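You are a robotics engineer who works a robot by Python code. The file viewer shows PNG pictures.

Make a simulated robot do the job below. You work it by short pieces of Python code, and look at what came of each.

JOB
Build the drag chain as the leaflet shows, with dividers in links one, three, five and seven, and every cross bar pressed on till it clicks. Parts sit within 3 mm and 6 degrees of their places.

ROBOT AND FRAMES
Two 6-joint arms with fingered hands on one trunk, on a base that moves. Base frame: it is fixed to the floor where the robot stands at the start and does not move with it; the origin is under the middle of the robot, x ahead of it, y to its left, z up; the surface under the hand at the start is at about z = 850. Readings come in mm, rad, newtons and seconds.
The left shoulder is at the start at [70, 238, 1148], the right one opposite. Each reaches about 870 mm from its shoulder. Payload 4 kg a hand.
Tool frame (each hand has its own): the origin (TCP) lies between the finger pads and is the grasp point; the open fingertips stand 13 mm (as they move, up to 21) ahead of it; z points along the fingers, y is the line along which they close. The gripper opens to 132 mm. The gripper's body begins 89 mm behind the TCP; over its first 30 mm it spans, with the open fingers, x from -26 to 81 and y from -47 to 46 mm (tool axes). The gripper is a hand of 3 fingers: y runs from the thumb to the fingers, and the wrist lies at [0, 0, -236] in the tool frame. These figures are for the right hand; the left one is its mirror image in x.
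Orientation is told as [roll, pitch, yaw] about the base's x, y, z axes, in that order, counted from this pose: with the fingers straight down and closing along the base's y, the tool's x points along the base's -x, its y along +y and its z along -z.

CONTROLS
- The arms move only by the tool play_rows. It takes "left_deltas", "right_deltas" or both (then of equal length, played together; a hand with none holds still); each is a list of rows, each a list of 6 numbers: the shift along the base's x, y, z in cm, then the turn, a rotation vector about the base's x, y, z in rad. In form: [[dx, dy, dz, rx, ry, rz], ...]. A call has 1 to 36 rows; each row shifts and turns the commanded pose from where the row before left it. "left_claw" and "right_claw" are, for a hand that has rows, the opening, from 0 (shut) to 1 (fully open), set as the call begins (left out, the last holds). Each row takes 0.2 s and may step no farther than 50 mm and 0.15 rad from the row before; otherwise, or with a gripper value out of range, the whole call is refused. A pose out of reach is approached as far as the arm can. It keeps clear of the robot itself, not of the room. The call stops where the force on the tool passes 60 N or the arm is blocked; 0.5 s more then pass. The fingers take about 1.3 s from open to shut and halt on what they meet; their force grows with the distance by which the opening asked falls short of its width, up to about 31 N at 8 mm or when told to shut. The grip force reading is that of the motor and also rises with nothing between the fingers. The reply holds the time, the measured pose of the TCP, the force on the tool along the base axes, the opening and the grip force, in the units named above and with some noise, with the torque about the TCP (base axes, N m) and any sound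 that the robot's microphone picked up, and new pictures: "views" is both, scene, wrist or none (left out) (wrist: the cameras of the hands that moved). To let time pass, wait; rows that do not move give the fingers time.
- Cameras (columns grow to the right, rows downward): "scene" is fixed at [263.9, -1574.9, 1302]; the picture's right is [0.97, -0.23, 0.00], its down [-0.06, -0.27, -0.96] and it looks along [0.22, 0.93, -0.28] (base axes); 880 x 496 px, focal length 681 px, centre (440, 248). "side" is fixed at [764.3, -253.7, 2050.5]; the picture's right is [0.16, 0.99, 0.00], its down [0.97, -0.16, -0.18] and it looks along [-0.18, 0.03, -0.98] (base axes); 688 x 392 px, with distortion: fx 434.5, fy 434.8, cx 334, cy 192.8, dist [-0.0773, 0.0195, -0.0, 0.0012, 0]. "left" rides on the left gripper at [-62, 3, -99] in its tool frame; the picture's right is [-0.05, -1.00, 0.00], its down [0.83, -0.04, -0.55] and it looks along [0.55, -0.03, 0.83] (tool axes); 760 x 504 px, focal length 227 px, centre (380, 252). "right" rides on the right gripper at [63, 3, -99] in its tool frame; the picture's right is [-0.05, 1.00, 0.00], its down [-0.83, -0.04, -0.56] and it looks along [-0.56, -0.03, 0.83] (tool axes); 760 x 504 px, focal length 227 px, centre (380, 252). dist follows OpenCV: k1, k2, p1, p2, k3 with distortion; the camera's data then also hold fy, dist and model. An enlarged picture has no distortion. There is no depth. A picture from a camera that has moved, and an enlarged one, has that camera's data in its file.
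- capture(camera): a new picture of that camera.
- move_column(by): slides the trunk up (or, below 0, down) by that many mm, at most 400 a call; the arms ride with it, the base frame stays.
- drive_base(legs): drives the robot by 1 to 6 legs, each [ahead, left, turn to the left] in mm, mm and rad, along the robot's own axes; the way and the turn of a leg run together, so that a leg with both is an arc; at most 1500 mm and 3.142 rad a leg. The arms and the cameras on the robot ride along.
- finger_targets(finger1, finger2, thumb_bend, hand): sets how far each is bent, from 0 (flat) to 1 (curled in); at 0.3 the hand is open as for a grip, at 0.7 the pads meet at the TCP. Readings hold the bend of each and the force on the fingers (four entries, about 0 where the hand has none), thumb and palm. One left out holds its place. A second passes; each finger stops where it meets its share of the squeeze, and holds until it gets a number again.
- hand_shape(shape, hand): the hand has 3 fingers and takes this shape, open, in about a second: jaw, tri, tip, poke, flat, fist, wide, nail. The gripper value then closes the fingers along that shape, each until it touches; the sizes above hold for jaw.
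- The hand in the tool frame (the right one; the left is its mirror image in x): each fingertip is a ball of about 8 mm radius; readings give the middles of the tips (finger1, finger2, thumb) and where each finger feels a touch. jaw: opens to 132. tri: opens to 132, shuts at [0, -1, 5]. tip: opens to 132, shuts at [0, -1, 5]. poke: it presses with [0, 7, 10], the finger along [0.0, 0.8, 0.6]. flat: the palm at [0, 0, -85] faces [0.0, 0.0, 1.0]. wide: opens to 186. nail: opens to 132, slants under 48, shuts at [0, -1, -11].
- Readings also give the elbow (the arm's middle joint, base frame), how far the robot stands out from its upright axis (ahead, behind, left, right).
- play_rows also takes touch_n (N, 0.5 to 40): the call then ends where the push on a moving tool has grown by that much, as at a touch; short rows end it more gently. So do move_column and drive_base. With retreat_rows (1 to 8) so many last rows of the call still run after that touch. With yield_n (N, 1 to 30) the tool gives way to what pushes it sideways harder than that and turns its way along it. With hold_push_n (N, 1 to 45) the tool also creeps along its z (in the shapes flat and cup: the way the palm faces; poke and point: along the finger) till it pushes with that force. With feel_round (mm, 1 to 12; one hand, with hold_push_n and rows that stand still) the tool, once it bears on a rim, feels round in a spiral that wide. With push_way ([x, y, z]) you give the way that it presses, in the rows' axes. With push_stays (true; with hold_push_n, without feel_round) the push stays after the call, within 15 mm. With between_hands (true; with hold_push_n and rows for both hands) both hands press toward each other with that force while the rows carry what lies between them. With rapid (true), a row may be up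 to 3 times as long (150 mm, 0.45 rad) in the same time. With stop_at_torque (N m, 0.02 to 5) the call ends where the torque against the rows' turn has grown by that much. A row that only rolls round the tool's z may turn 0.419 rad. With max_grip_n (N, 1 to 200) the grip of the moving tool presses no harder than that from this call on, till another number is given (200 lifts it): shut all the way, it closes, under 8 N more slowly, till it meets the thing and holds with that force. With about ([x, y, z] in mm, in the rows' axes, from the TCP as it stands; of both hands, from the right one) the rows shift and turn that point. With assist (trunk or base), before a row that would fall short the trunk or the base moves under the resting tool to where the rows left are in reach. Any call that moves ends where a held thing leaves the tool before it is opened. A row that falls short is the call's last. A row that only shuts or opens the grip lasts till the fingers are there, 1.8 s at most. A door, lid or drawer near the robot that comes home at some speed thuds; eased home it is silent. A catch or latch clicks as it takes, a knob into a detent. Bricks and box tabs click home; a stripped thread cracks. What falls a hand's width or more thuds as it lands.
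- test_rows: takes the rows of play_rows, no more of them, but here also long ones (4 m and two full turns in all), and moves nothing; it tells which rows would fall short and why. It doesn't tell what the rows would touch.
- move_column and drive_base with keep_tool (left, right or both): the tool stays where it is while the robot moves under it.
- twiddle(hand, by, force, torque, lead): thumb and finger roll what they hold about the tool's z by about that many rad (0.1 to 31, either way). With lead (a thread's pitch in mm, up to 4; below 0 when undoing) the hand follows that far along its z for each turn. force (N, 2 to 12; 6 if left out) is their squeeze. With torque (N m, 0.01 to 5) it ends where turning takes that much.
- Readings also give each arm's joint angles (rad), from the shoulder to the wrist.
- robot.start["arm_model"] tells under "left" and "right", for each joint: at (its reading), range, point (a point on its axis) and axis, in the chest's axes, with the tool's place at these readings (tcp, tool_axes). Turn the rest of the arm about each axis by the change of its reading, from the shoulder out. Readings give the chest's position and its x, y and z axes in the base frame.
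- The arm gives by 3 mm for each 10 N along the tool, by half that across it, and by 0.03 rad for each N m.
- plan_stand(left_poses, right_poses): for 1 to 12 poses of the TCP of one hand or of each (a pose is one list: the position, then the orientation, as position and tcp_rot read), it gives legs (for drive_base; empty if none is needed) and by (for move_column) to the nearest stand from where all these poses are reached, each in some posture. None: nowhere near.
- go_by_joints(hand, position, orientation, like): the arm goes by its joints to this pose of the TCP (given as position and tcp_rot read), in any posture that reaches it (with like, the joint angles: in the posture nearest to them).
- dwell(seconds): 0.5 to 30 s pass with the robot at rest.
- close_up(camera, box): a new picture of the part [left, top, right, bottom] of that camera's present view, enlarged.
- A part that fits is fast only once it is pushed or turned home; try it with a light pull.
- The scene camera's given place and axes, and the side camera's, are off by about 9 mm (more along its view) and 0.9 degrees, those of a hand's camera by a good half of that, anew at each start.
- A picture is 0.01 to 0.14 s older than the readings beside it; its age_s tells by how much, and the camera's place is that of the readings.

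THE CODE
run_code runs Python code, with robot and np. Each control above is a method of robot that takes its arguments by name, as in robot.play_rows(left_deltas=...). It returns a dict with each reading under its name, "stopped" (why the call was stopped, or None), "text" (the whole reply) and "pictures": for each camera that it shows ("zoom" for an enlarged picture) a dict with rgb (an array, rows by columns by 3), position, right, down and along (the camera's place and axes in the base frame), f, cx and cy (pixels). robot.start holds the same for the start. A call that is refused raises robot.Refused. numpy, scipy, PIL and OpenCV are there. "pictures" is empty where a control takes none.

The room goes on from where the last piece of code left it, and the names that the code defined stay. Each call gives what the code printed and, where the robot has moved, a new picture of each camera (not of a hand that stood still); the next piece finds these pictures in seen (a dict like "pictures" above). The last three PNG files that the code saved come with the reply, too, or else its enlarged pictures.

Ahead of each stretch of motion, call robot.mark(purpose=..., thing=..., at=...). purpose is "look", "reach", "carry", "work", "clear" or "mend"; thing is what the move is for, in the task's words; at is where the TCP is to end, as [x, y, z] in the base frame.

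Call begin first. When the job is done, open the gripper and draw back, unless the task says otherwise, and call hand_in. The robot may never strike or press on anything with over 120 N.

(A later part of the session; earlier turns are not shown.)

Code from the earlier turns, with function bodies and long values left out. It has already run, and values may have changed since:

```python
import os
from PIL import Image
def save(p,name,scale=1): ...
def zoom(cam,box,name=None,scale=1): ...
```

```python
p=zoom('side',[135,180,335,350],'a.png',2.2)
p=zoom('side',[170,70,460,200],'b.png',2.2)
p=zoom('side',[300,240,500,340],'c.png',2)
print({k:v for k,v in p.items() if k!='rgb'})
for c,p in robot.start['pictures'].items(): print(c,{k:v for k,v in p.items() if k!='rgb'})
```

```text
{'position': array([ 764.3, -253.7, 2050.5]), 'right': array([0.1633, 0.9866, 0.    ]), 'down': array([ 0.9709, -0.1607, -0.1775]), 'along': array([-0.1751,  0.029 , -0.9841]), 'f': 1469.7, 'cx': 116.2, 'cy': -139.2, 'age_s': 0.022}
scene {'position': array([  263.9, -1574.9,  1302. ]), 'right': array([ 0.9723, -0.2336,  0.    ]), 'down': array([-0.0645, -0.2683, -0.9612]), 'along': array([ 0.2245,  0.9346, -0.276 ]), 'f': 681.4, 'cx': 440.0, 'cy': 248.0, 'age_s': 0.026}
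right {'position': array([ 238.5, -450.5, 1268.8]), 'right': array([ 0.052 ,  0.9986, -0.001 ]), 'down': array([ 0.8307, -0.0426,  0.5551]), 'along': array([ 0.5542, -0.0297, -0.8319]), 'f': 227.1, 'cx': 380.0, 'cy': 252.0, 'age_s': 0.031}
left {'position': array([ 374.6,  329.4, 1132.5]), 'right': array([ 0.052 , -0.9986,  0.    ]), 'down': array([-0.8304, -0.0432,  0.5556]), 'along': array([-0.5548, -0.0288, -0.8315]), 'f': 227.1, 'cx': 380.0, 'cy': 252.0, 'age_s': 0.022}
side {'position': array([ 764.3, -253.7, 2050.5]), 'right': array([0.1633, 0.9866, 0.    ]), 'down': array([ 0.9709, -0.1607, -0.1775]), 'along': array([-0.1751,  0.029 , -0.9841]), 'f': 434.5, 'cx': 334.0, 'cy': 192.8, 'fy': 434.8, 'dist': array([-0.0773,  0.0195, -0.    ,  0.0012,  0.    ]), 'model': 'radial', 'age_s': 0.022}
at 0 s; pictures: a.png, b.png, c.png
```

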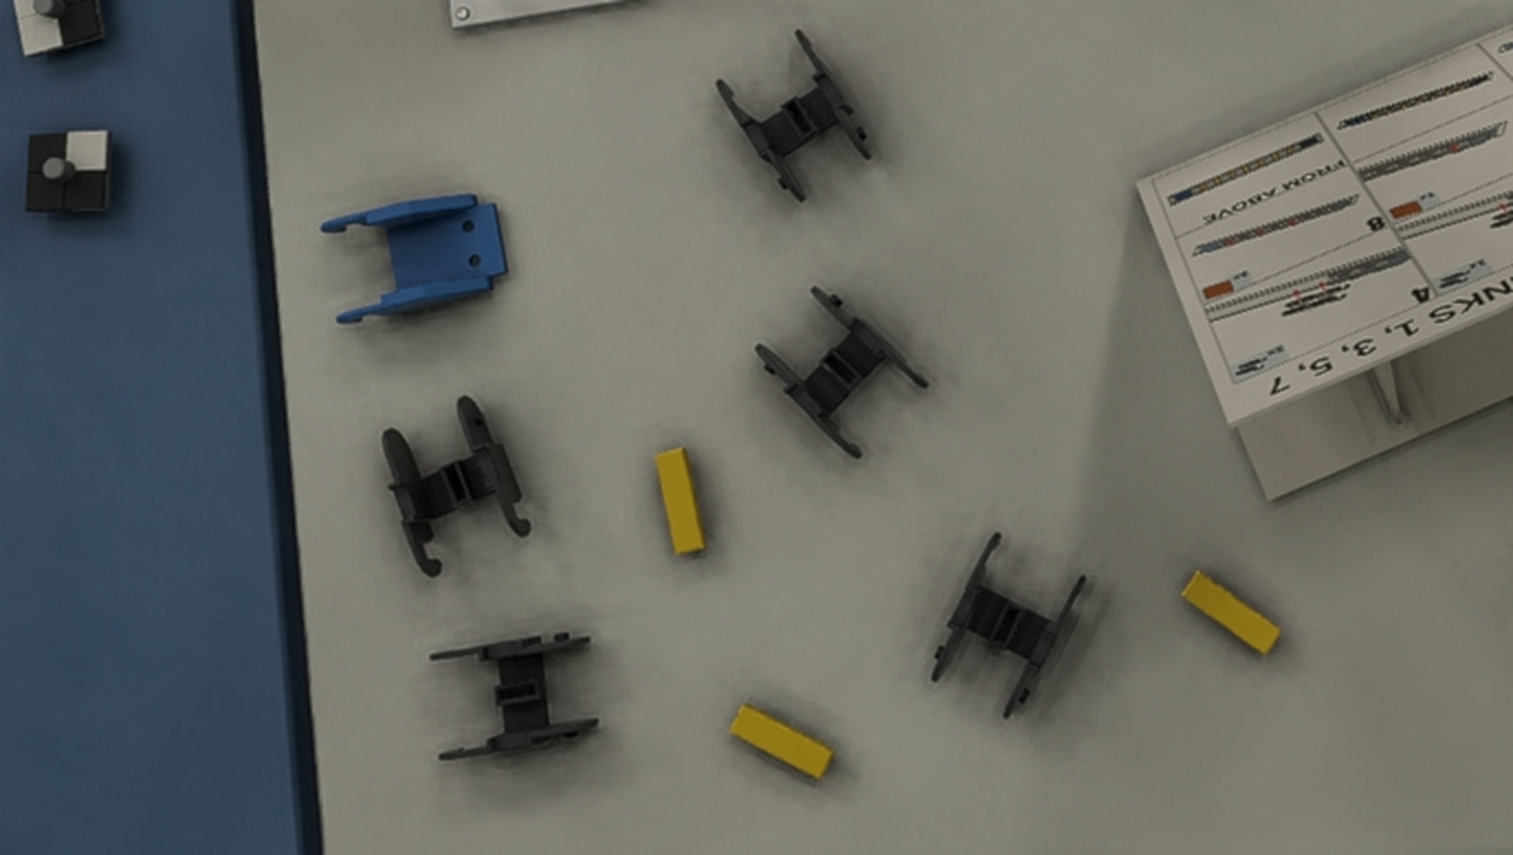

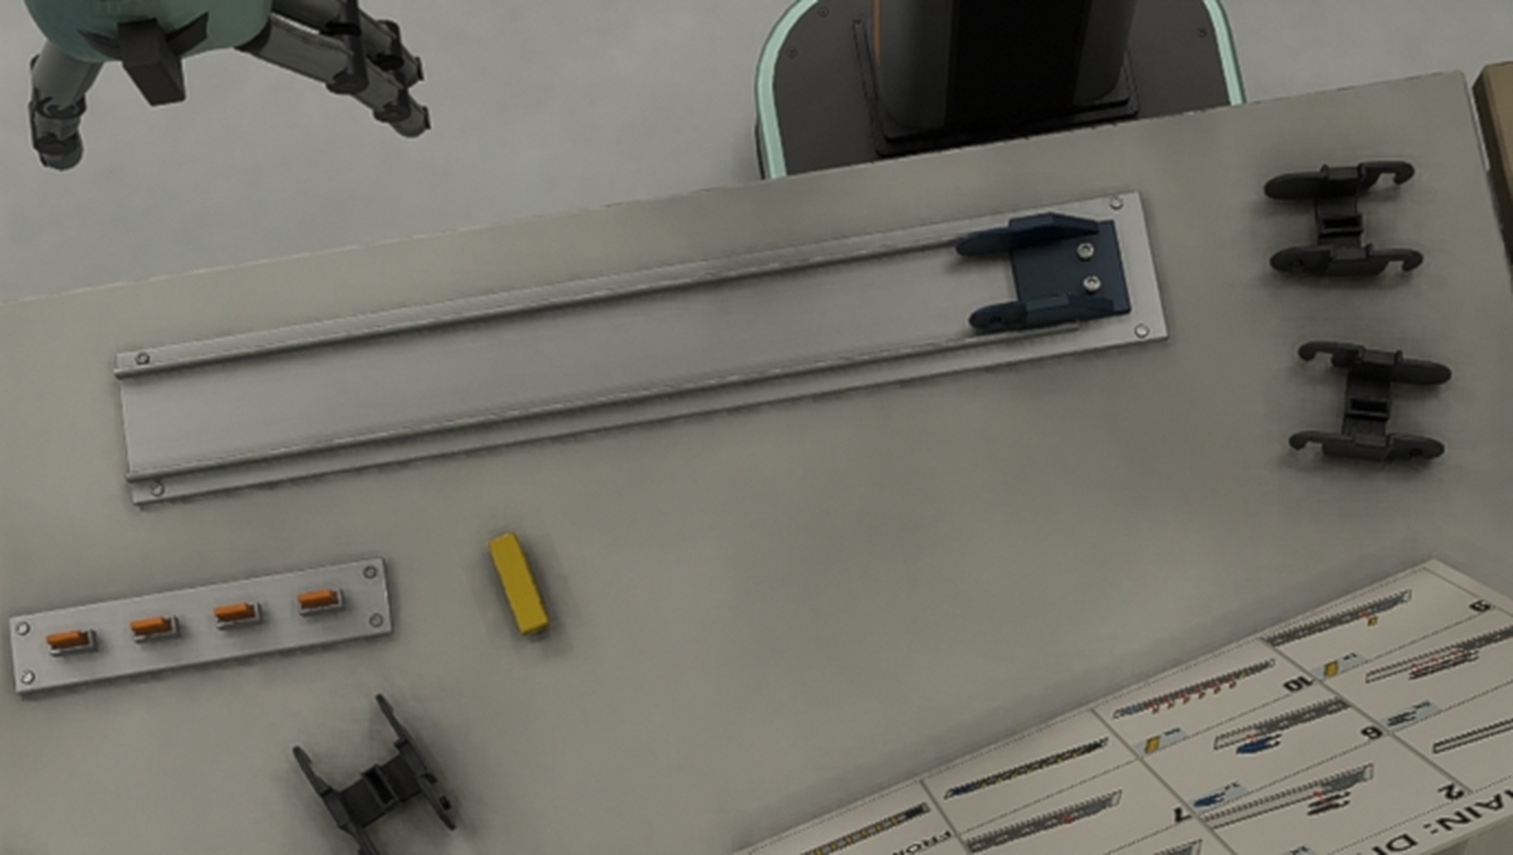

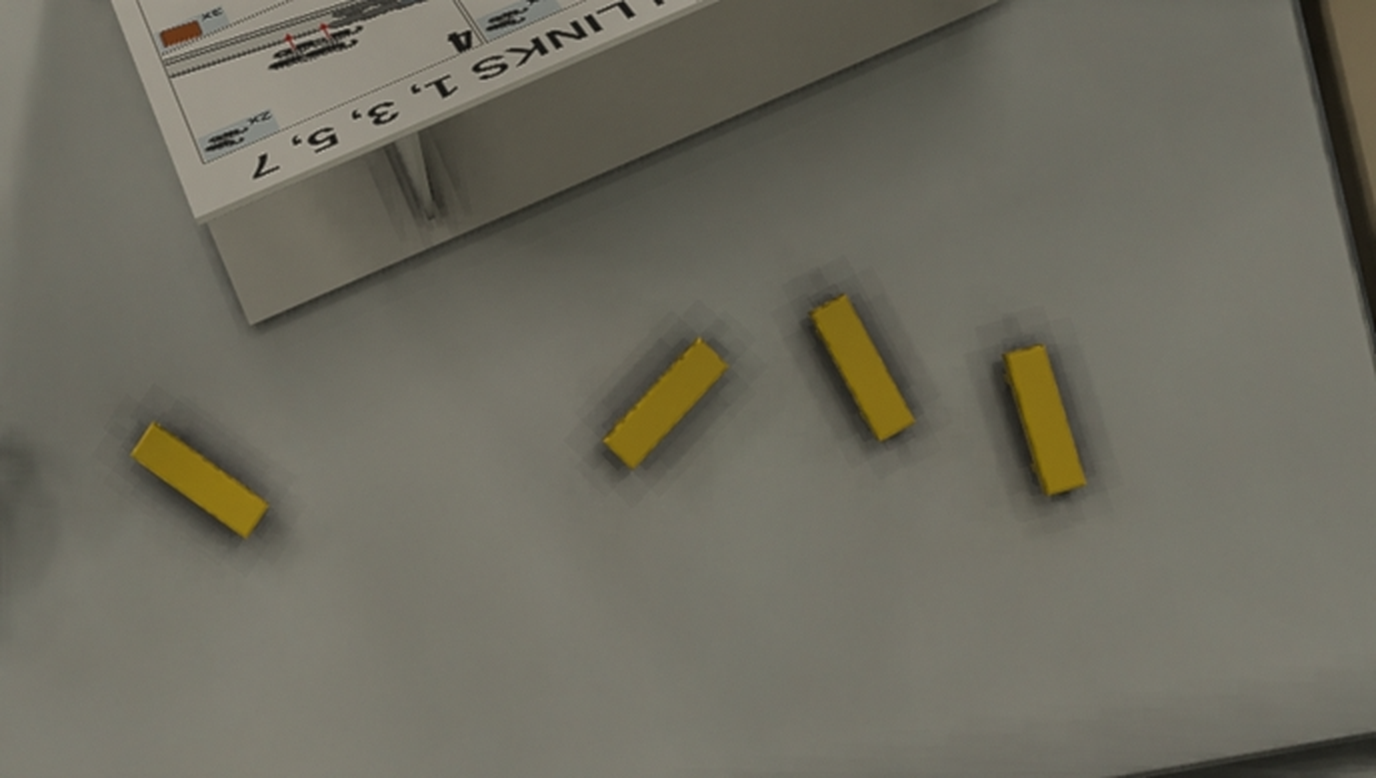

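```python
import cv2, pickle
from scipy.spatial.transform import Rotation as Rot
from scipy.optimize import least_squares
np.set_printoptions(precision=2,suppress=True,linewidth=160)
def ray(p,u,v):
    if 'dist' in p and p.get('dist') is not None:
        K=np.array([[p['f'],0,p['cx']],[0,p['fy'],p['cy']],[0,0,1]])
        a,b=cv2.undistortPoints(np.array([[[u,v]]],float),K,np.array(p['dist']))[0,0]
    else: a,b=(u-p['cx'])/p['f'],(v-p['cy'])/p['f']
    d=a*np.array(p['right'])+b*np.array(p['down'])+np.array(p['along'])
    return np.array(p['position'],float),d/np.linalg.norm(d)
def onz(p,u,v,z):
    o,d=ray(p,u,v); return o+d*(z-o[2])/d[2]
S0=robot.start['pictures']
sd=S0['side']
for n,(u,v,z) in dict(LA=(428,95,865),LB=(432,130,865),LC=(240,203,865),LD=(250,255,865),LE=(173,277,865),LF=(186,320,865),LG=(284,305,865),END=(166,232,865),
  b1=(268,164,865),b2=(218,281,865),b3=(238,329,865),b4=(329,304,865),b5=(398,292,865),b6=(426,287,865),b7=(453,295,865),
  d1=(182,177,880),d4=(230,169,880),brk=(374,103,860),r1=(192,125,854),r2=(195,146,854),r3=(388,89,854),r4=(394,116,854),
  t1=(130,118,850),t2=(453,66,850),t3=(512,337,850),lf1=(309,217,850),lf2=(445,160,850),lf3=(336,281,850)).items():
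    print(n,onz(sd,u,v,z))
def tri(obs):
    A=np.zeros((3,3));b=np.zeros(3)
    for p,u,v in obs:
        o,d=ray(p,u,v);M=np.eye(3)-np.outer(d,d);A+=M;b+=M@o
    X=np.linalg.solve(A,b)
    return X,[np.linalg.norm(np.cross(X-ray(*ob)[0],ray(*ob)[1])) for ob in obs]
print('leaflet top corners',tri([(sd,329,265),(S0['scene'],521,147)]),tri([(sd,501,191),(S0['scene'],427,127)]))
print('leaflet bottom',tri([(sd,309,217),(S0['scene'],456,280)]),tri([(sd,445,160),(S0['scene'],377,235)]))
print(robot.start['text'])
```

```text
LA [312.84  98.23 865.  ]
LB [419.13  87.56 865.  ]
LC [ 539.13 -480.63  865.  ]
LD [ 685.32 -471.93  865.  ]
LE [ 711.02 -688.38  865.  ]
LF [ 829.48 -665.97  865.  ]
LG [ 831.19 -399.96  865.  ]
END [ 586.03 -694.98  865.  ]
b1 [ 441.88 -388.55  865.  ]
b2 [ 740.67 -567.25  865.  ]
b3 [ 873.81 -530.24  865.  ]
b4 [ 847.85 -281.1   865.  ]
b5 [847.31 -93.89 865.  ]
b6 [847.07 -17.12 865.  ]
b7 [880.23  50.64 865.  ]
d1 [ 442.82 -629.65  880.  ]
d4 [ 442.55 -493.51  880.  ]
brk [310.26 -60.9  860.  ]
r1 [ 286.1  -593.81  854.  ]
r2 [ 350.87 -591.42  854.  ]
r3 [271.57 -11.3  854.  ]
r4 [356.63  -9.85 854.  ]
t1 [ 230.38 -777.47  850.  ]
t2 [227.9  196.69 850.  ]
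t3 [1019.02  190.77  850.  ]
lf1 [ 606.77 -298.1   850.  ]
lf2 [508.54 110.37 850.  ]
lf3 [ 791.62 -252.75  850.  ]
leaflet top corners (array([ 749.52, -261.92, 1116.75]), [np.float64(0.6130851652107532), np.float64(0.613085165210934)]) (array([ 648.17,  139.87, 1117.47]), [np.float64(6.442237471328122), np.float64(6.442237471328125)])
leaflet bottom (array([ 605.9 , -297.52,  854.1 ]), [np.float64(1.4646834494919496), np.float64(1.4646834494920145)]) (array([505.22, 111.55, 848.99]), [np.float64(3.1091192790567064), np.float64(3.1091192790567668)])
clock: 0.0
left_position: [313.6, 325.0, 1034.7]
left_tcp_rot: [0.0, 0.003, 0.002]
left_force: [0.2, -0.8, -0.9]
left_moment: [-0.01, 0.0, 0.0]
left_grip_width: 131.7
left_gripper_force: 0.0
left_shape: jaw
left_bend: [0.3, 0.3, 0.3]
left_finger forces: [0.0, 0.1, 0.0, 0.0, 0.1, 0.0]
left_fingertips: [[-12.0, 74.6, 5.4], [11.6, 74.2, 5.5], [0.3, -75.2, 4.4]]
left_joint angles: [0.241, 2.182, 0.0, 2.4, -0.963, 1.318, -0.897]
left_elbow: [52.8, 496.7, 1332.7]
right_position: [300.6, -452.7, 1169.4]
right_tcp_rot: [-0.001, 0.002, 0.001]
right_force: [0.4, 0.2, 0.1]
right_moment: [-0.01, 0.02, 0.01]
right_grip_width: 132.0
right_gripper_force: 0.0
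right_shape: jaw
right_bend: [0.3, 0.3, 0.3]
right_finger forces: [0.0, 0.0, 0.0, 0.0, 0.0, 0.1]
right_fingertips: [[11.2, 74.3, 5.9], [-12.6, 73.9, 4.8], [-0.1, -74.5, 3.5]]
right_joint angles: [0.593, 1.951, 0.0, 1.948, -1.002, 1.99, 1.953]
right_elbow: [27.7, -535.4, 1262.7]
trunk travel left (down, up): [-593.0, 347.0]
robot x, y, heading: [-3.8, -1.3, -0.001]
stands out: [401.0, 235.0, 581.0, 610.0]
chest position: [0.5, 0.3, 1147.9]
chest axes: [[1.0, 0.0, -0.0011], [0.0, 1.0, 0.0003], [0.0011, -0.0003, 1.0]]
at 0 s; pictures: none, as the robot has not moved
```

```python
p=zoom('scene',[0,0,400,496],'a.png',1.8)
p=zoom('scene',[220,40,366,170],'b.png',1.6)
p=zoom('side',[300,0,450,100],'c.png',2)
def ony(p,u,v,y):
    o,d=ray(p,u,v); return o+d*(y-o[1])/d[1]
sc=S0['scene']
for uv,y in [((143,400),-70),((160,400),70),((135,230),70),((210,90),0),((200,215),-100),((130,215),-150)]: print(uv,ony(sc,*uv,y))
for uv in [(255,445),(160,455),(255,480)]: print(uv,[onz(sc,*uv,z) for z in (100,200,300)])
```

```text
(143, 400) [-65.39 -70.   546.27]
(160, 400) [-57.08  70.   471.  ]
(135, 230) [-64.7  70.  908. ]
(210, 90) [ 133.98    0.   1224.22]
(200, 215) [  99.44 -100.    973.4 ]
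(130, 215) [ -26.42 -150.    991.77]
(255, 445) [array([137.76, 422.57, 100.  ]), array([148.25, 256.39, 200.  ]), array([158.75,  90.21, 300.  ])]
(160, 455) [array([-147.98,  433.55,  100.  ]), array([-113.71,  266.46,  200.  ]), array([-79.44,  99.37, 300.  ])]
(255, 480) [array([141.48, 231.64, 100.  ]), array([151.67,  81.34, 200.  ]), array([161.85, -68.95, 300.  ])]
at 0 s; pictures: a.png, b.png, c.png
```

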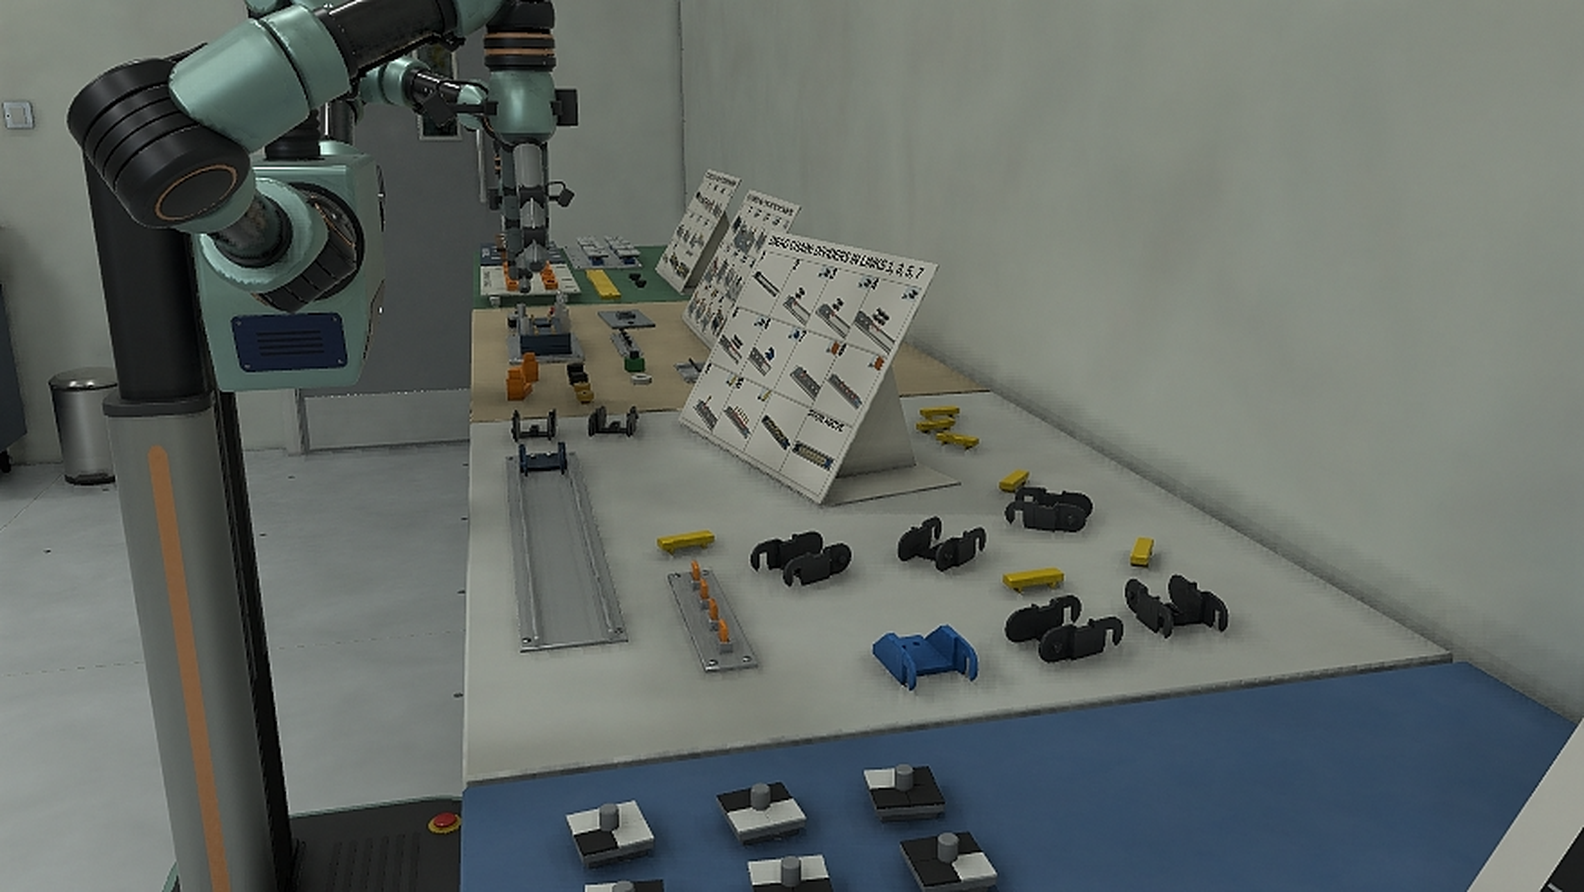

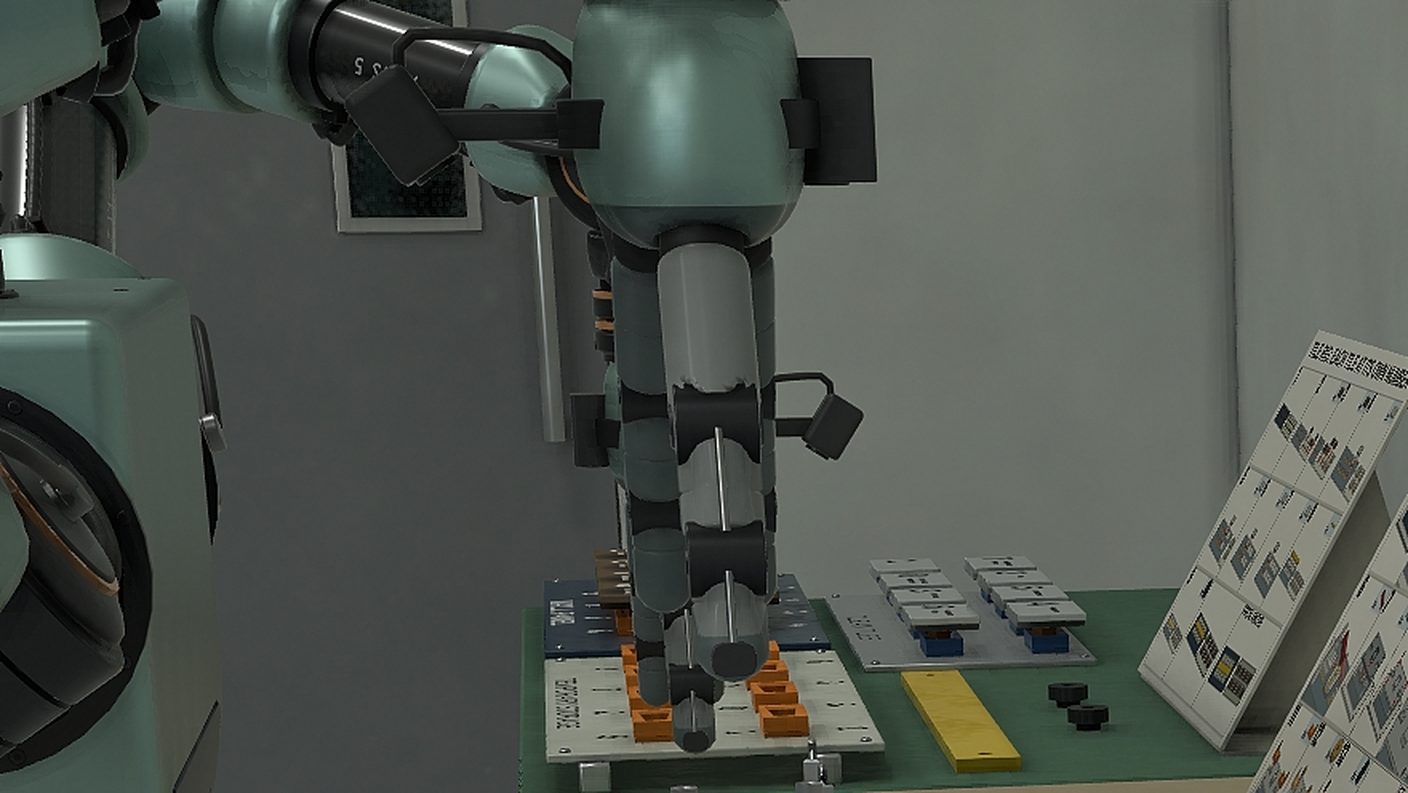

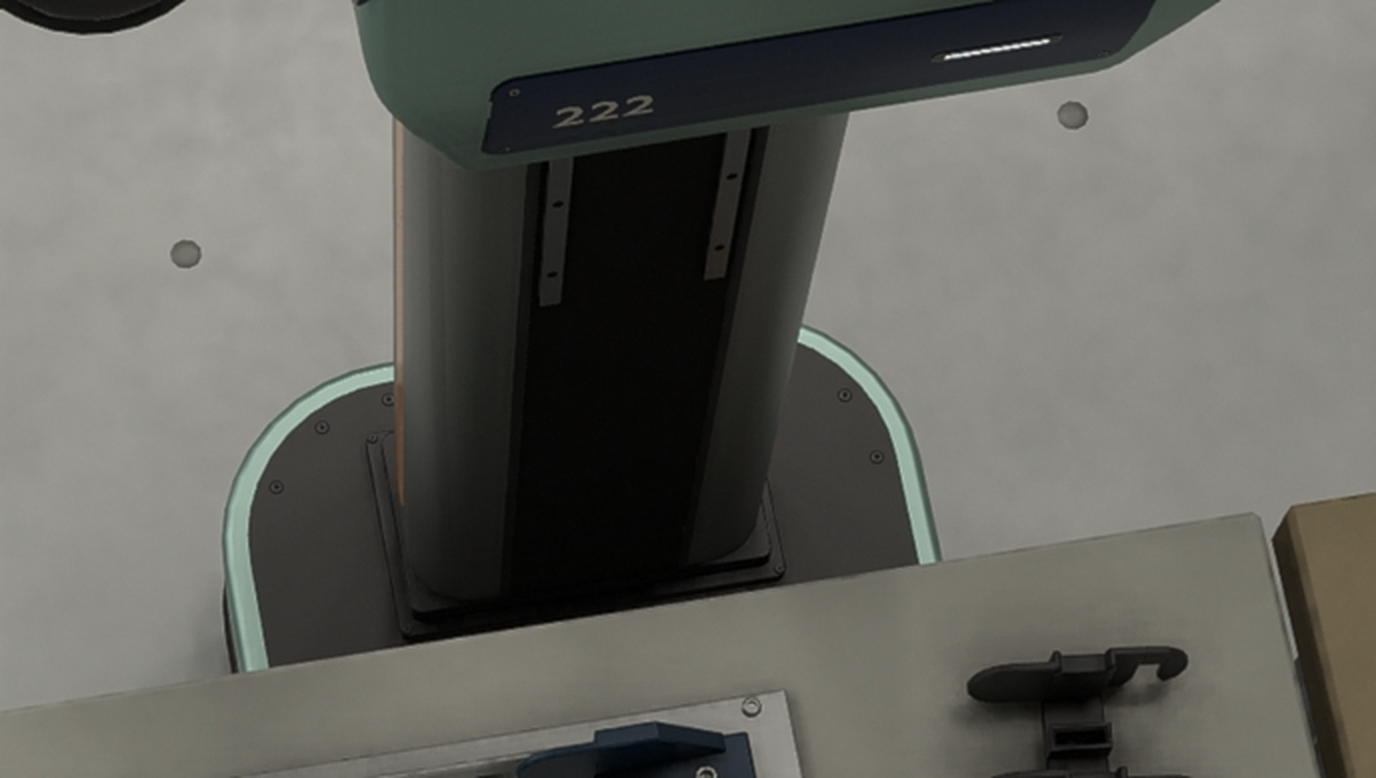

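```python
p=zoom('right',[400,0,620,110],'a.png',1.6)
def ps(**k):
    try:
        r=robot.plan_stand(**k); return {a:b for a,b in r.items() if a in('legs','by','text')}
    except robot.Refused as e: return 'refused '+str(e)
for nm,pos in dict(LD=[685,-472,875],LF=[830,-666,875],LG=[831,-400,875],b3=[874,-530,865],b5=[847,-94,865],b7=[880,51,865],far=[1000,-400,865]).items():
    print(nm,'R',ps(right_poses=[pos+[0,0,0]]))
    print(nm,'L',ps(left_poses=[pos+[0,0,0]]))
```

```text
LD R {'text': 'legs: [[75.0, -150.0, 0.0], [0.0, 0.0, 0.262]]\nby: 0.0', 'legs': [[75.0, -150.0, 0.0], [0.0, 0.0, 0.262]], 'by': 0.0}
LD L {'text': 'legs: [[75.0, -225.0, 0.0], [0.0, 0.0, -1.047]]\nby: 100.0', 'legs': [[75.0, -225.0, 0.0], [0.0, 0.0, -1.047]], 'by': 100.0}
LF R {'text': 'legs: [[225.0, -300.0, 0.0], [0.0, 0.0, 0.262]]\nby: 0.0', 'legs': [[225.0, -300.0, 0.0], [0.0, 0.0, 0.262]], 'by': 0.0}
LF L {'text': 'legs: [[75.0, -525.0, 0.0], [0.0, 0.0, -1.047]]\nby: 0.0', 'legs': [[75.0, -525.0, 0.0], [0.0, 0.0, -1.047]], 'by': 0.0}
LG R {'text': 'legs: [[150.0, -225.0, 0.0], [0.0, 0.0, 0.524]]\nby: 0.0', 'legs': [[150.0, -225.0, 0.0], [0.0, 0.0, 0.524]], 'by': 0.0}
LG L {'text': 'legs: [[225.0, -375.0, 0.0], [0.0, 0.0, -0.262]]\nby: 100.0', 'legs': [[225.0, -375.0, 0.0], [0.0, 0.0, -0.262]], 'by': 100.0}
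b3 R {'text': 'legs: [[225.0, -225.0, 0.0], [0.0, 0.0, 0.262]]\nby: 0.0', 'legs': [[225.0, -225.0, 0.0], [0.0, 0.0, 0.262]], 'by': 0.0}
b3 L {'text': 'legs: [[225.0, -450.0, 0.0], [0.0, 0.0, -0.262]]\nby: 0.0', 'legs': [[225.0, -450.0, 0.0], [0.0, 0.0, -0.262]], 'by': 0.0}
b5 R {'text': 'legs: [[75.0, -150.0, 0.0], [0.0, 0.0, 1.047]]\nby: 0.0', 'legs': [[75.0, -150.0, 0.0], [0.0, 0.0, 1.047]], 'by': 0.0}
b5 L {'text': 'legs: [[225.0, -300.0, 0.0], [0.0, 0.0, -0.262]]\nby: 100.0', 'legs': [[225.0, -300.0, 0.0], [0.0, 0.0, -0.262]], 'by': 100.0}
b7 R {'text': 'legs: [[75.0, -75.0, 0.0], [0.0, 0.0, 1.047]]\nby: 0.0', 'legs': [[75.0, -75.0, 0.0], [0.0, 0.0, 1.047]], 'by': 0.0}
b7 L {'text': 'legs: [[225.0, -150.0, 0.0], [0.0, 0.0, -0.262]]\nby: 100.0', 'legs': [[225.0, -150.0, 0.0], [0.0, 0.0, -0.262]], 'by': 100.0}
far R {'text': 'legs: None\nby: None', 'legs': None, 'by': None}
far L {'text': 'legs: None\nby: None', 'legs': None, 'by': None}
at 0 s; pictures: scene, side, a.png
```

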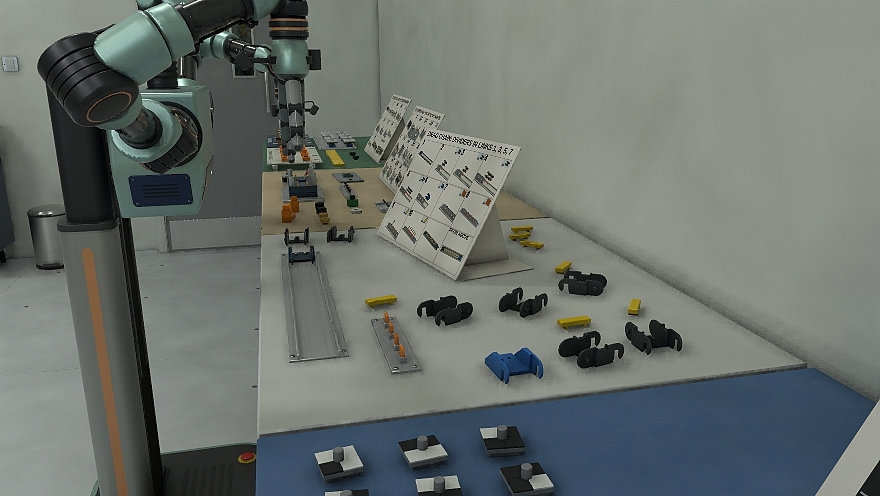

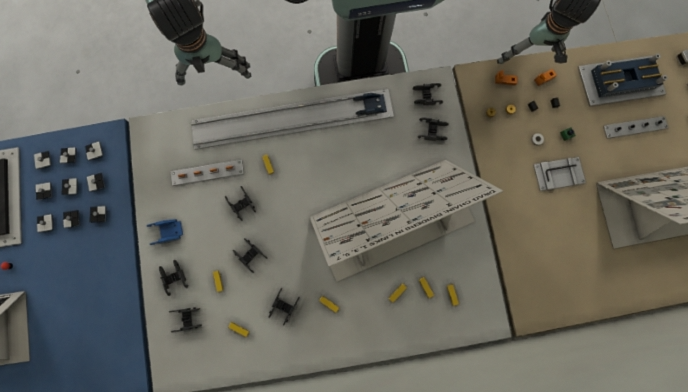

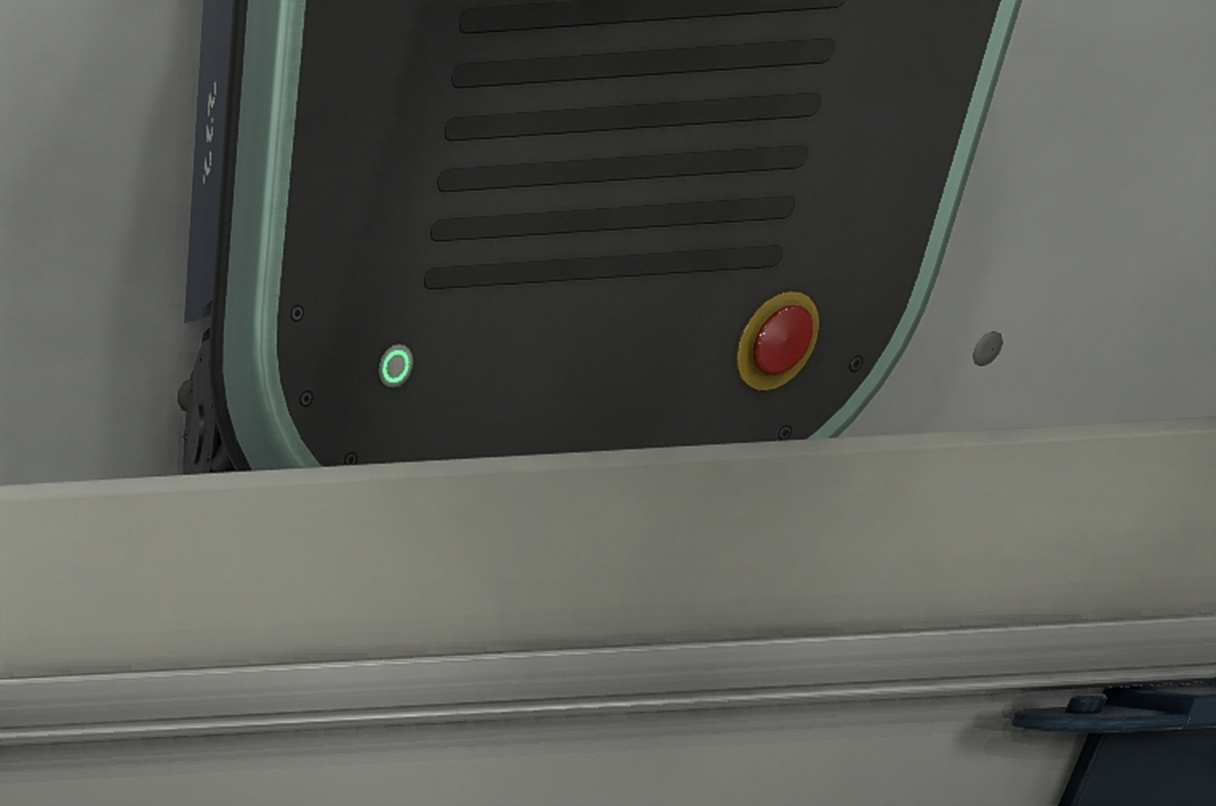

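```python
import time
print(os.cpu_count())
t=time.time()
for i in range(5):
    r=robot.capture(camera='right')
    print(list(r.keys()), {k:v for k,v in r['pictures']['right'].items() if k not in('rgb','f','cx','cy')})
print(time.time()-t, r['text'])
t=time.time()
for i in range(3):
    r=robot.close_up(camera='right',box=[300,200,426,284]); print({k:v for k,v in r['pictures']['zoom'].items() if k!='rgb'})
print(time.time()-t, r['text'])
r=robot.close_up(camera='right',box=[300,200,340,230]); print({k:v for k,v in r['pictures']['zoom'].items() if k!='rgb'},r['text'])
r=robot.test_rows(right_deltas=[[0,0,-10,0,0,0]]); print(r)
```

```text
2
['stopped', 'text', 'taken', 'pictures'] {'position': array([ 238.5, -450.5, 1268.8]), 'right': array([ 0.05,  1.  , -0.  ]), 'down': array([ 0.83, -0.04,  0.56]), 'along': array([ 0.55, -0.03, -0.83]), 'age_s': 0.031}
['stopped', 'text', 'taken', 'pictures'] {'position': array([ 238.5, -450.5, 1268.8]), 'right': array([ 0.05,  1.  , -0.  ]), 'down': array([ 0.83, -0.04,  0.56]), 'along': array([ 0.55, -0.03, -0.83]), 'age_s': 0.031}
['stopped', 'text', 'taken', 'pictures'] {'position': array([ 238.5, -450.5, 1268.8]), 'right': array([ 0.05,  1.  , -0.  ]), 'down': array([ 0.83, -0.04,  0.56]), 'along': array([ 0.55, -0.03, -0.83]), 'age_s': 0.031}
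['stopped', 'text', 'taken', 'pictures'] {'position': array([ 238.5, -450.5, 1268.8]), 'right': array([ 0.05,  1.  , -0.  ]), 'down': array([ 0.83, -0.04,  0.56]), 'along': array([ 0.55, -0.03, -0.83]), 'age_s': 0.031}
['stopped', 'text', 'taken', 'pictures'] {'position': array([ 238.5, -450.5, 1268.8]), 'right': array([ 0.05,  1.  , -0.  ]), 'down': array([ 0.83, -0.04,  0.56]), 'along': array([ 0.55, -0.03, -0.83]), 'age_s': 0.031}
3.8427987098693848 taken
{'position': array([ 238.5, -450.5, 1268.8]), 'right': array([ 0.05,  1.  , -0.  ]), 'down': array([ 0.83, -0.04,  0.56]), 'along': array([ 0.55, -0.03, -0.83]), 'f': 1362.9, 'cx': 482.0, 'cy': 312.0, 'age_s': 0.031}
{'position': array([ 238.5, -450.5, 1268.8]), 'right': array([ 0.05,  1.  , -0.  ]), 'down': array([ 0.83, -0.04,  0.56]), 'along': array([ 0.55, -0.03, -0.83]), 'f': 1362.9, 'cx': 482.0, 'cy': 312.0, 'age_s': 0.031}
{'position': array([ 238.5, -450.5, 1268.8]), 'right': array([ 0.05,  1.  , -0.  ]), 'down': array([ 0.83, -0.04,  0.56]), 'along': array([ 0.55, -0.03, -0.83]), 'f': 1362.9, 'cx': 482.0, 'cy': 312.0, 'age_s': 0.031}
1.6934456825256348 6.00 times; it has an f, cx and cy of its own
{'position': array([ 238.5, -450.5, 1268.8]), 'right': array([ 0.05,  1.  , -0.  ]), 'down': array([ 0.83, -0.04,  0.56]), 'along': array([ 0.55, -0.03, -0.83]), 'f': 3634.3, 'cx': 1340.0, 'cy': 844.0, 'age_s': 0.031} 16.00 times; it has an f, cx and cy of its own
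{'stopped': None, 'text': 'right hand would fall short: row 1 (row 1: joint 5 at its end (1 is at the shoulder); short by 94.0 mm and 0.0 rad; the last pose is in reach with the trunk moved by -100.0 mm; with assist the robot looks for a place from which the rows are in reach)\nright fingertips at the last pose, as now bent (base frame): [[287.0, -380.0, 1065.0], [311.0, -380.0, 1065.0], [299.0, -529.0, 1066.0]]', 'right hand would fall short': 'row 1 (row 1: joint 5 at its end (1 is at the shoulder); short by 94.0 mm and 0.0 rad; the last pose is in reach with the trunk moved by -100.0 mm; with assist the robot looks for a place from which the rows are in reach)', 'right fingertips at the last pose, as now bent (base frame)': [[287.0, -380.0, 1065.0], [311.0, -380.0, 1065.0], [299.0, -529.0, 1066.0]], 'pictures': {}}
at 0 s; pictures: scene, side, 045_zoom.png, 046_zoom.png, 047_zoom.png
```

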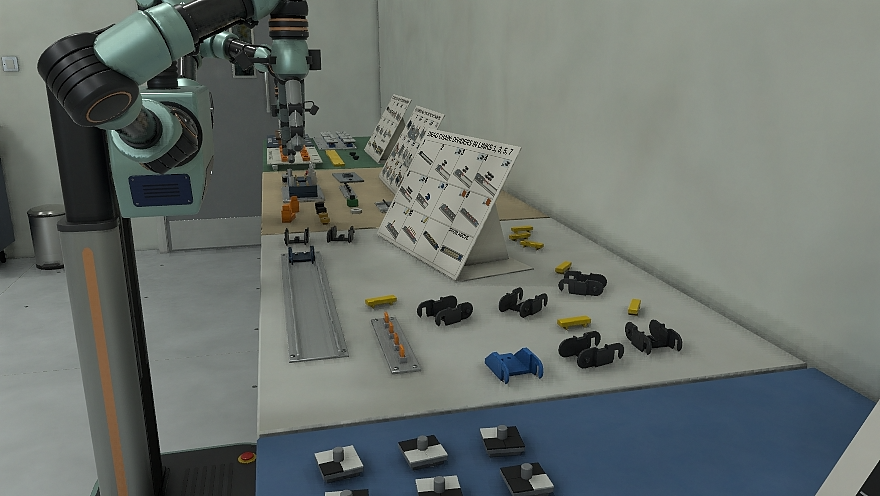

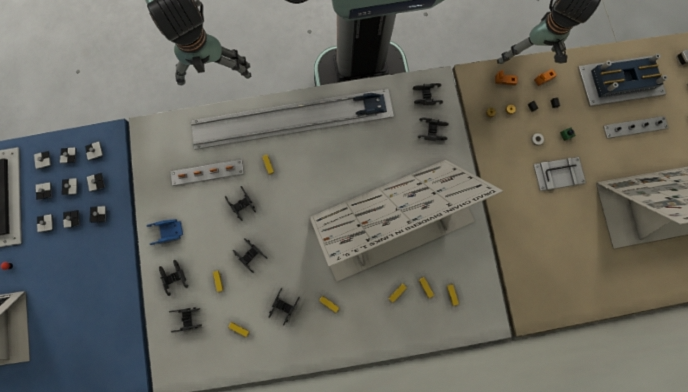

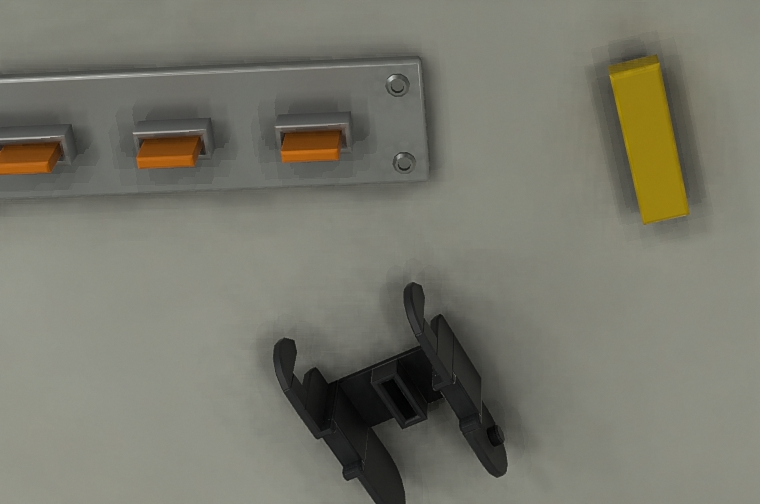

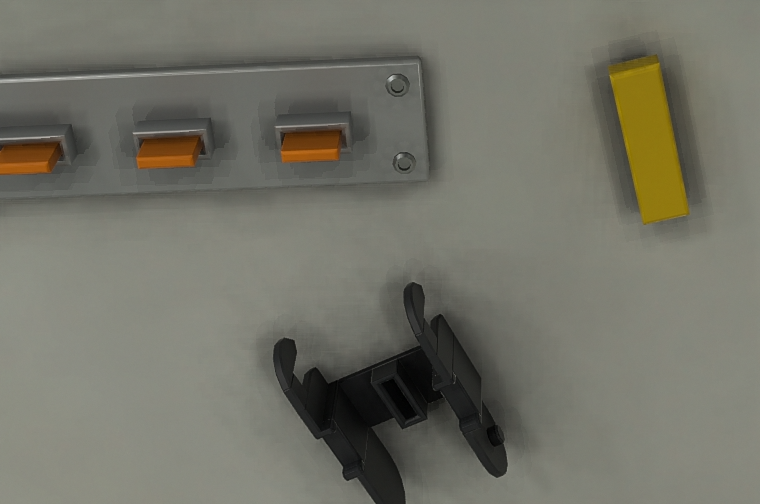

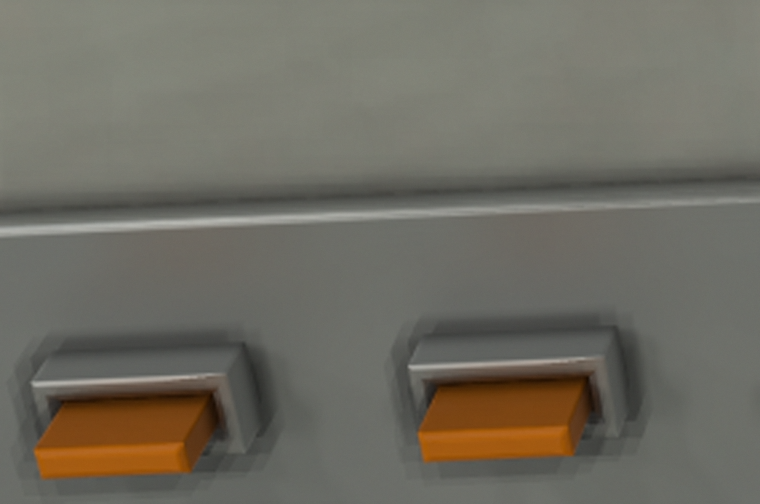

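```python
kin=r'''
import numpy as np
from scipy.spatial.transform import Rotation as Rot
R0=np.diag([-1.,1.,-1.])
def rpy2R(rpy): return Rot.from_euler('xyz',rpy).as_matrix()@R0
def R2rpy(R): return Rot.from_matrix(R@R0.T).as_euler('xyz')
def Rz(a): c,s=np.cos(a),np.sin(a); return np.array([[c,-s,0],[s,c,0],[0,0,1.]])
def rv(v):
    v=np.asarray(v,float);a=np.linalg.norm(v)
    if a<1e-12: return np.eye(3)
    k=v/a;K=np.array([[0,-k[2],k[1]],[k[2],0,-k[0]],[-k[1],k[0],0]])
    return np.eye(3)+np.sin(a)*K+(1-np.cos(a))*K@K
def logR(R): return Rot.from_matrix(R).as_rotvec()
IDX=[0,1,3,4,5,6]
class Arm:
    def __init__(s,m):
        s.at=np.array(m['at'])[IDX]; s.rng=np.array(m['range'])[IDX]; s.pt=np.array(m['point'])[IDX]
        s.ax=np.array(m['axis'])[IDX]; s.ax/=np.linalg.norm(s.ax,axis=1)[:,None]
        s.tcp=np.array(m['tcp']); u,_,v=np.linalg.svd(np.array(m['tool_axes']).T); s.R=u@v
    def fk(s,q):
        R=np.eye(3);t=np.zeros(3);P=[];A=[]
        for i in range(6):
            P.append(R@s.pt[i]+t);A.append(R@s.ax[i])
            Ri=rv(s.ax[i]*(q[i]-s.at[i])); t=t+R@(s.pt[i]-Ri@s.pt[i]); R=R@Ri
        return R@s.tcp+t,R@s.R,np.array(P),np.array(A)
    def ik(s,p,R,q0,it=40):
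        q=np.array(q0,float)
        for k in range(it):
            x,Q,P,A=s.fk(q); e=np.r_[p-x,200*logR(R@Q.T)]
            if np.linalg.norm(e)<0.05: return q,True
            J=np.vstack([np.cross(A,x-P).T,200*A.T])
            dq=J.T@np.linalg.solve(J@J.T+4*np.eye(6),e)
            q+=dq*min(1,0.4/max(1e-9,abs(dq).max()))
        return q,np.linalg.norm(e)<1
    def margin(s,q): return np.minimum(q-s.rng[:,0],s.rng[:,1]-q)
    def all_ik(s,p,R):
        # analytic-ish: wrist position, then the wrist
        w=p-236*R[:,2]; out=[]
        sh=s.pt[1]; d=np.linalg.norm(w-sh)
        if d>640: return out
        for q0 in ([0.5,0.5,1.5],[1.5,0.3,1.0],[0.2,2.1,2.0],[-0.5,1.0,2.0],[2.2,2.0,1.5],[1.0,1.3,1.5]):
            q=np.r_[q0,s.at[3:]]
            ok=False
            for k in range(40):
                x,Q,P,A=s.fk(q); e=w-P[4]
                if np.linalg.norm(e)<0.05: ok=True;break
                J=np.cross(A[:3],P[4]-P[:3]).T
                dq=J.T@np.linalg.solve(J@J.T+np.eye(3),e); q[:3]+=dq*min(1,0.4/abs(dq).max())
            if not ok: continue
            q[:3]=(q[:3]+1.5)%(2*np.pi)-1.5
            if (s.margin(q)[:3]<0).any(): continue
            if any(np.abs(o[:3]-q[:3]).max()<0.02 for o in out): continue
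            for q4 in (-1.2,1.2):
              for q5 in (-1.2,1.2):
                qq,ok=s.ik(p,R,np.r_[q[:3],q4,q5,0.],60)
                qq[3:]=(qq[3:]+np.pi)%(2*np.pi)-np.pi
                if ok and np.abs(qq[:3]-q[:3]).max()<0.05 and not any(np.abs(o-qq).max()<0.02 for o in out): out.append(qq)
        return out
def to_chest(stand,p,R):
    # stand = x,y,heading,chest z
    Rb=Rz(stand[2]); return Rb.T@(np.array(p,float)-np.array([stand[0],stand[1],stand[3]])),Rb.T@R
'''
open('kin.py','w').write(kin); exec(kin)
AM={h:Arm(robot.start['arm_model'][h]) for h in('left','right')}
st0=(0.5,0.3,0,1148)
def show(h,stand,p,rpy):
    pc,Rc=to_chest(stand,p,rpy2R(rpy)); sols=AM[h].all_ik(pc,Rc)
    for q in sols:
        P=AM[h].fk(q)[2]; el=Rz(stand[2])@P[2]+np.array([stand[0],stand[1],stand[3]])
        print('  ',h,p,np.round(rpy,2),'q',q,'m %.2f'%AM[h].margin(q).min(),'elbow',el.round())
    if not sols: print('  ',h,p,'none')
show('right',st0,[300,-452,1169],[0,0,0])
show('right',st0,[300,-452,1069],[0,0,0])
show('right',st0,[300,-452,880],[0,0,0])
show('right',st0,[314,-130,880],[0,0,0])
show('right',st0,[314,-430,880],[0,0,0])
show('right',st0,[539,-480,880],[0,0,0])
show('left',st0,[313,98,880],[0,0,0])
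show('left',st0,[419,88,880],[0,0,0])
show('left',st0,[314,-130,880],[0,0,0])
show('left',st0,[314,-190,880],[0,0,0])
```

```text
right [300, -452, 1169] [0 0 0] q [ 0.58  1.96  1.95  2.14 -1.98 -1.19] m 0.03 elbow [  28. -534. 1265.]
   right [300, -452, 1169] [0 0 0] q [ 0.58  1.95  1.95 -1.    1.98  1.95] m 0.03 elbow [  28. -534. 1265.]
   right [300, -452, 1169] [0 0 0] q [ 1.09  1.19  1.95  1.95 -2.66 -0.73] m -0.66 elbow [ 190. -534. 1120.]
   right [300, -452, 1169] [0 0 0] q [ 1.09  1.19  1.95 -1.2   2.66  2.41] m -0.66 elbow [ 189. -534. 1120.]
   right [300, -452, 1069] none
   right [300, -452, 880] none
   right [314, -130, 880] none
   right [314, -430, 880] none
   right [539, -480, 880] [0 0 0] q [ 0.71  0.63  1.37  0.55 -2.12 -1.71] m -0.11 elbow [ 262. -426.  973.]
   right [539, -480, 880] [0 0 0] q [ 0.71  0.63  1.37 -2.59  2.12  1.43] m -0.11 elbow [ 262. -426.  973.]
   right [539, -480, 880] [0 0 0] q [-0.85  2.51  1.37  2.62 -0.88 -1.72] m 0.05 elbow [ 284. -426. 1296.]
   right [539, -480, 880] [0 0 0] q [-0.85  2.51  1.37 -0.53  0.88  1.42] m 0.06 elbow [ 284. -426. 1296.]
   left [313, 98, 880] none
   left [419, 88, 880] none
   left [314, -130, 880] none
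   left [314, -190, 880] none
at 0 s; pictures: none, as the robot has not moved
```

```python
for h in AM:
    x,Q,P,A=AM[h].fk(np.zeros(6)); print(h,x,'\n',P,'\n',A,'\n',Q)
```

```text
left [  69.85  237.66 -872.05] 
 [[  68.8   168.2     0.5 ]
 [  68.78  238.      0.4 ]
 [  99.09  237.95 -320.14]
 [  69.35  237.89 -421.07]
 [  69.55  237.81 -635.65]
 [  69.68  237.81 -690.65]] 
 [[ 0. -1.  0.]
 [ 1.  0.  0.]
 [ 0. -1.  0.]
 [-0.  0.  1.]
 [ 0. -1.  0.]
 [-0.  0.  1.]] 
 [[-0.  1.  0.]
 [ 1.  0. -0.]
 [-0.  0. -1.]]
right [  69.58 -237.53 -871.82] 
 [[  68.8  -167.5     0.6 ]
 [  68.79 -237.3     0.6 ]
 [  99.   -237.35 -319.9 ]
 [  69.19 -237.41 -420.88]
 [  69.4  -237.48 -635.42]
 [  69.42 -237.5  -690.42]] 
 [[ 0. -1.  0.]
 [-1. -0. -0.]
 [ 0. -1.  0.]
 [ 0. -0. -1.]
 [ 0. -1.  0.]
 [ 0. -0. -1.]] 
 [[-0.  1.  0.]
 [ 1.  0. -0.]
 [-0.  0. -1.]]
at 0 s; pictures: none, as the robot has not moved
```

```python
kin2=r'''
RNG=np.array([[-1.15192,2.96706],[-0.40143,2.56563],[0.03491,2.51327],[-2.86234,2.86234],[-2.00713,2.00713],[-3.00197,3.00197]])
def _ry(a): c,s=np.cos(a),np.sin(a); return np.array([[c,0,s],[0,1,0],[-s,0,c]])
def _rx(a): c,s=np.cos(a),np.sin(a); return np.array([[1,0,0],[0,c,-s],[0,s,c]])
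TZ=np.array([[0,1,0],[1,0,0],[0,0,-1.]])
EU=np.array([30.2,-320.5]); EF=np.array([-29.6,-315.5])
def aik(h,p,R):
    """all closed-form solutions (6 angles, elbow) in the chest frame, limits not applied"""
    sg=1 if h=='left' else -1
    sh=np.array([68.8,sg*237.6,0.5]); w=p-236.4*R[:,2]-sh
    d2=w@w; l1=np.linalg.norm(EU); l2=np.linalg.norm(EF)
    c=(d2-l1*l1-l2*l2)/(2*l1*l2)
    if abs(c)>1: return []
    a1=np.arctan2(EU[0],-EU[1]); a2=np.arctan2(EF[0],-EF[1])
    q4=np.arccos(c)+a1-a2
    wx=EU[0]+l2*np.sin(a2+q4); wz=EU[1]-l2*np.cos(a2+q4)
    s2=sg*w[1]/(-wz)
    if abs(s2)>1: return []
    out=[]
    for fam,q2 in (('down',np.arcsin(s2)),('up',np.pi-np.arcsin(s2))):
        z=wz*np.cos(q2)
        q1=np.arctan2(w[0],-w[2])-np.arctan2(wx,-z); q1=(q1+2.2)%(2*np.pi)-2.2
        Ru=_ry(-q1)@_rx(sg*q2); Rf=Ru@_ry(-q4)
        el=sh+Ru@np.array([EU[0],0,EU[1]])
        M=Rf.T@R@TZ.T   # = Rz(sg q5) Ry(-q6) Rz(sg q7)
        b=np.arccos(np.clip(M[2,2],-1,1))
        for s in (1,-1):
            B=s*b; A=np.arctan2(s*M[1,2],s*M[0,2]); C=np.arctan2(s*M[2,1],-s*M[2,0])
            out.append((fam,np.array([q1,q2,q4,sg*A,-B,sg*C]),el))
    return out
def marg(q): return np.minimum(q-RNG[:,0],RNG[:,1]-q)
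'''
open('kin2.py','w').write(kin2); exec(kin2)
for h,p in (('right',[300.6,-452.7,1169.4]),('left',[313.6,325,1034.7])):
    for s in aik(h,*to_chest(st0,p,R0)): print(h,s)
try:
    import matplotlib; matplotlib.use('Agg'); import matplotlib.pyplot as plt; HAVE=True
except Exception as e: HAVE=False; print(e)
xs=np.arange(100,760,12); ys=np.arange(-900,100,12)
tiles=[]
for dz in (-100,-50,0,50,100,200,270,347):
    im=np.full((len(xs),len(ys),3),255,np.uint8)
    for i,x in enumerate(xs):
        for j,y in enumerate(ys):
            ok={'up':False,'down':False}
            for fam,q,el in aik('right',np.array([x,y,880-1148-dz]),R0):
                if marg(q)[:5].min()>0.03: ok[fam]=True
            im[i,j]=(255,255,255) if not any(ok.values()) else (160,0,160) if all(ok.values()) else (255,80,80) if ok['up'] else (80,80,255)
    im=cv2.resize(im,None,fx=4,fy=4,interpolation=cv2.INTER_NEAREST)
    for x in range(100,760,100): cv2.line(im,(0,int((x-100)/3)),(im.shape[1],int((x-100)/3)),(150,150,150),1); cv2.putText(im,str(x),(0,int((x-100)/3)+10),0,0.35,(0,0,0))
    for y in range(-900,100,100): cv2.line(im,(int((y+900)/3),0),(int((y+900)/3),im.shape[0]),(150,150,150),1); cv2.putText(im,str(y),(int((y+900)/3),im.shape[0]-3),0,0.3,(0,0,0))
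    cv2.putText(im,'dz %d'%dz,(200,15),0,0.5,(0,120,0),2); tiles.append(im)
Image.fromarray(np.vstack([np.hstack(tiles[:4]),np.hstack(tiles[4:])])).save('a.png')
```

```text
right ('down', array([ 1.1 ,  1.18,  1.95,  1.94, -2.67, -0.73]), array([ 190.19, -534.39,  -28.05]))
right ('down', array([ 1.1 ,  1.18,  1.95, -1.2 ,  2.67,  2.41]), array([ 190.19, -534.39,  -28.05]))
right ('up', array([ 0.58,  1.96,  1.95,  2.14, -1.98, -1.19]), array([  27.53, -534.39,  118.17]))
right ('up', array([ 0.58,  1.96,  1.95, -1.  ,  1.98,  1.95]), array([  27.53, -534.39,  118.17]))
left ('down', array([ 0.7 ,  0.93,  2.4 ,  1.84, -2.45,  2.77]), array([ 215.19,  495.17, -125.44]))
left ('down', array([ 0.7 ,  0.93,  2.4 , -1.3 ,  2.45, -0.38]), array([ 215.19,  495.17, -125.44]))
left ('up', array([ 0.23,  2.21,  2.4 ,  2.19, -1.29,  2.23]), array([ 55.32, 495.17, 193.14]))
left ('up', array([ 0.23,  2.21,  2.4 , -0.95,  1.29, -0.91]), array([ 55.32, 495.17, 193.14]))
No module named 'matplotlib'
at 0 s; pictures: a.png
```

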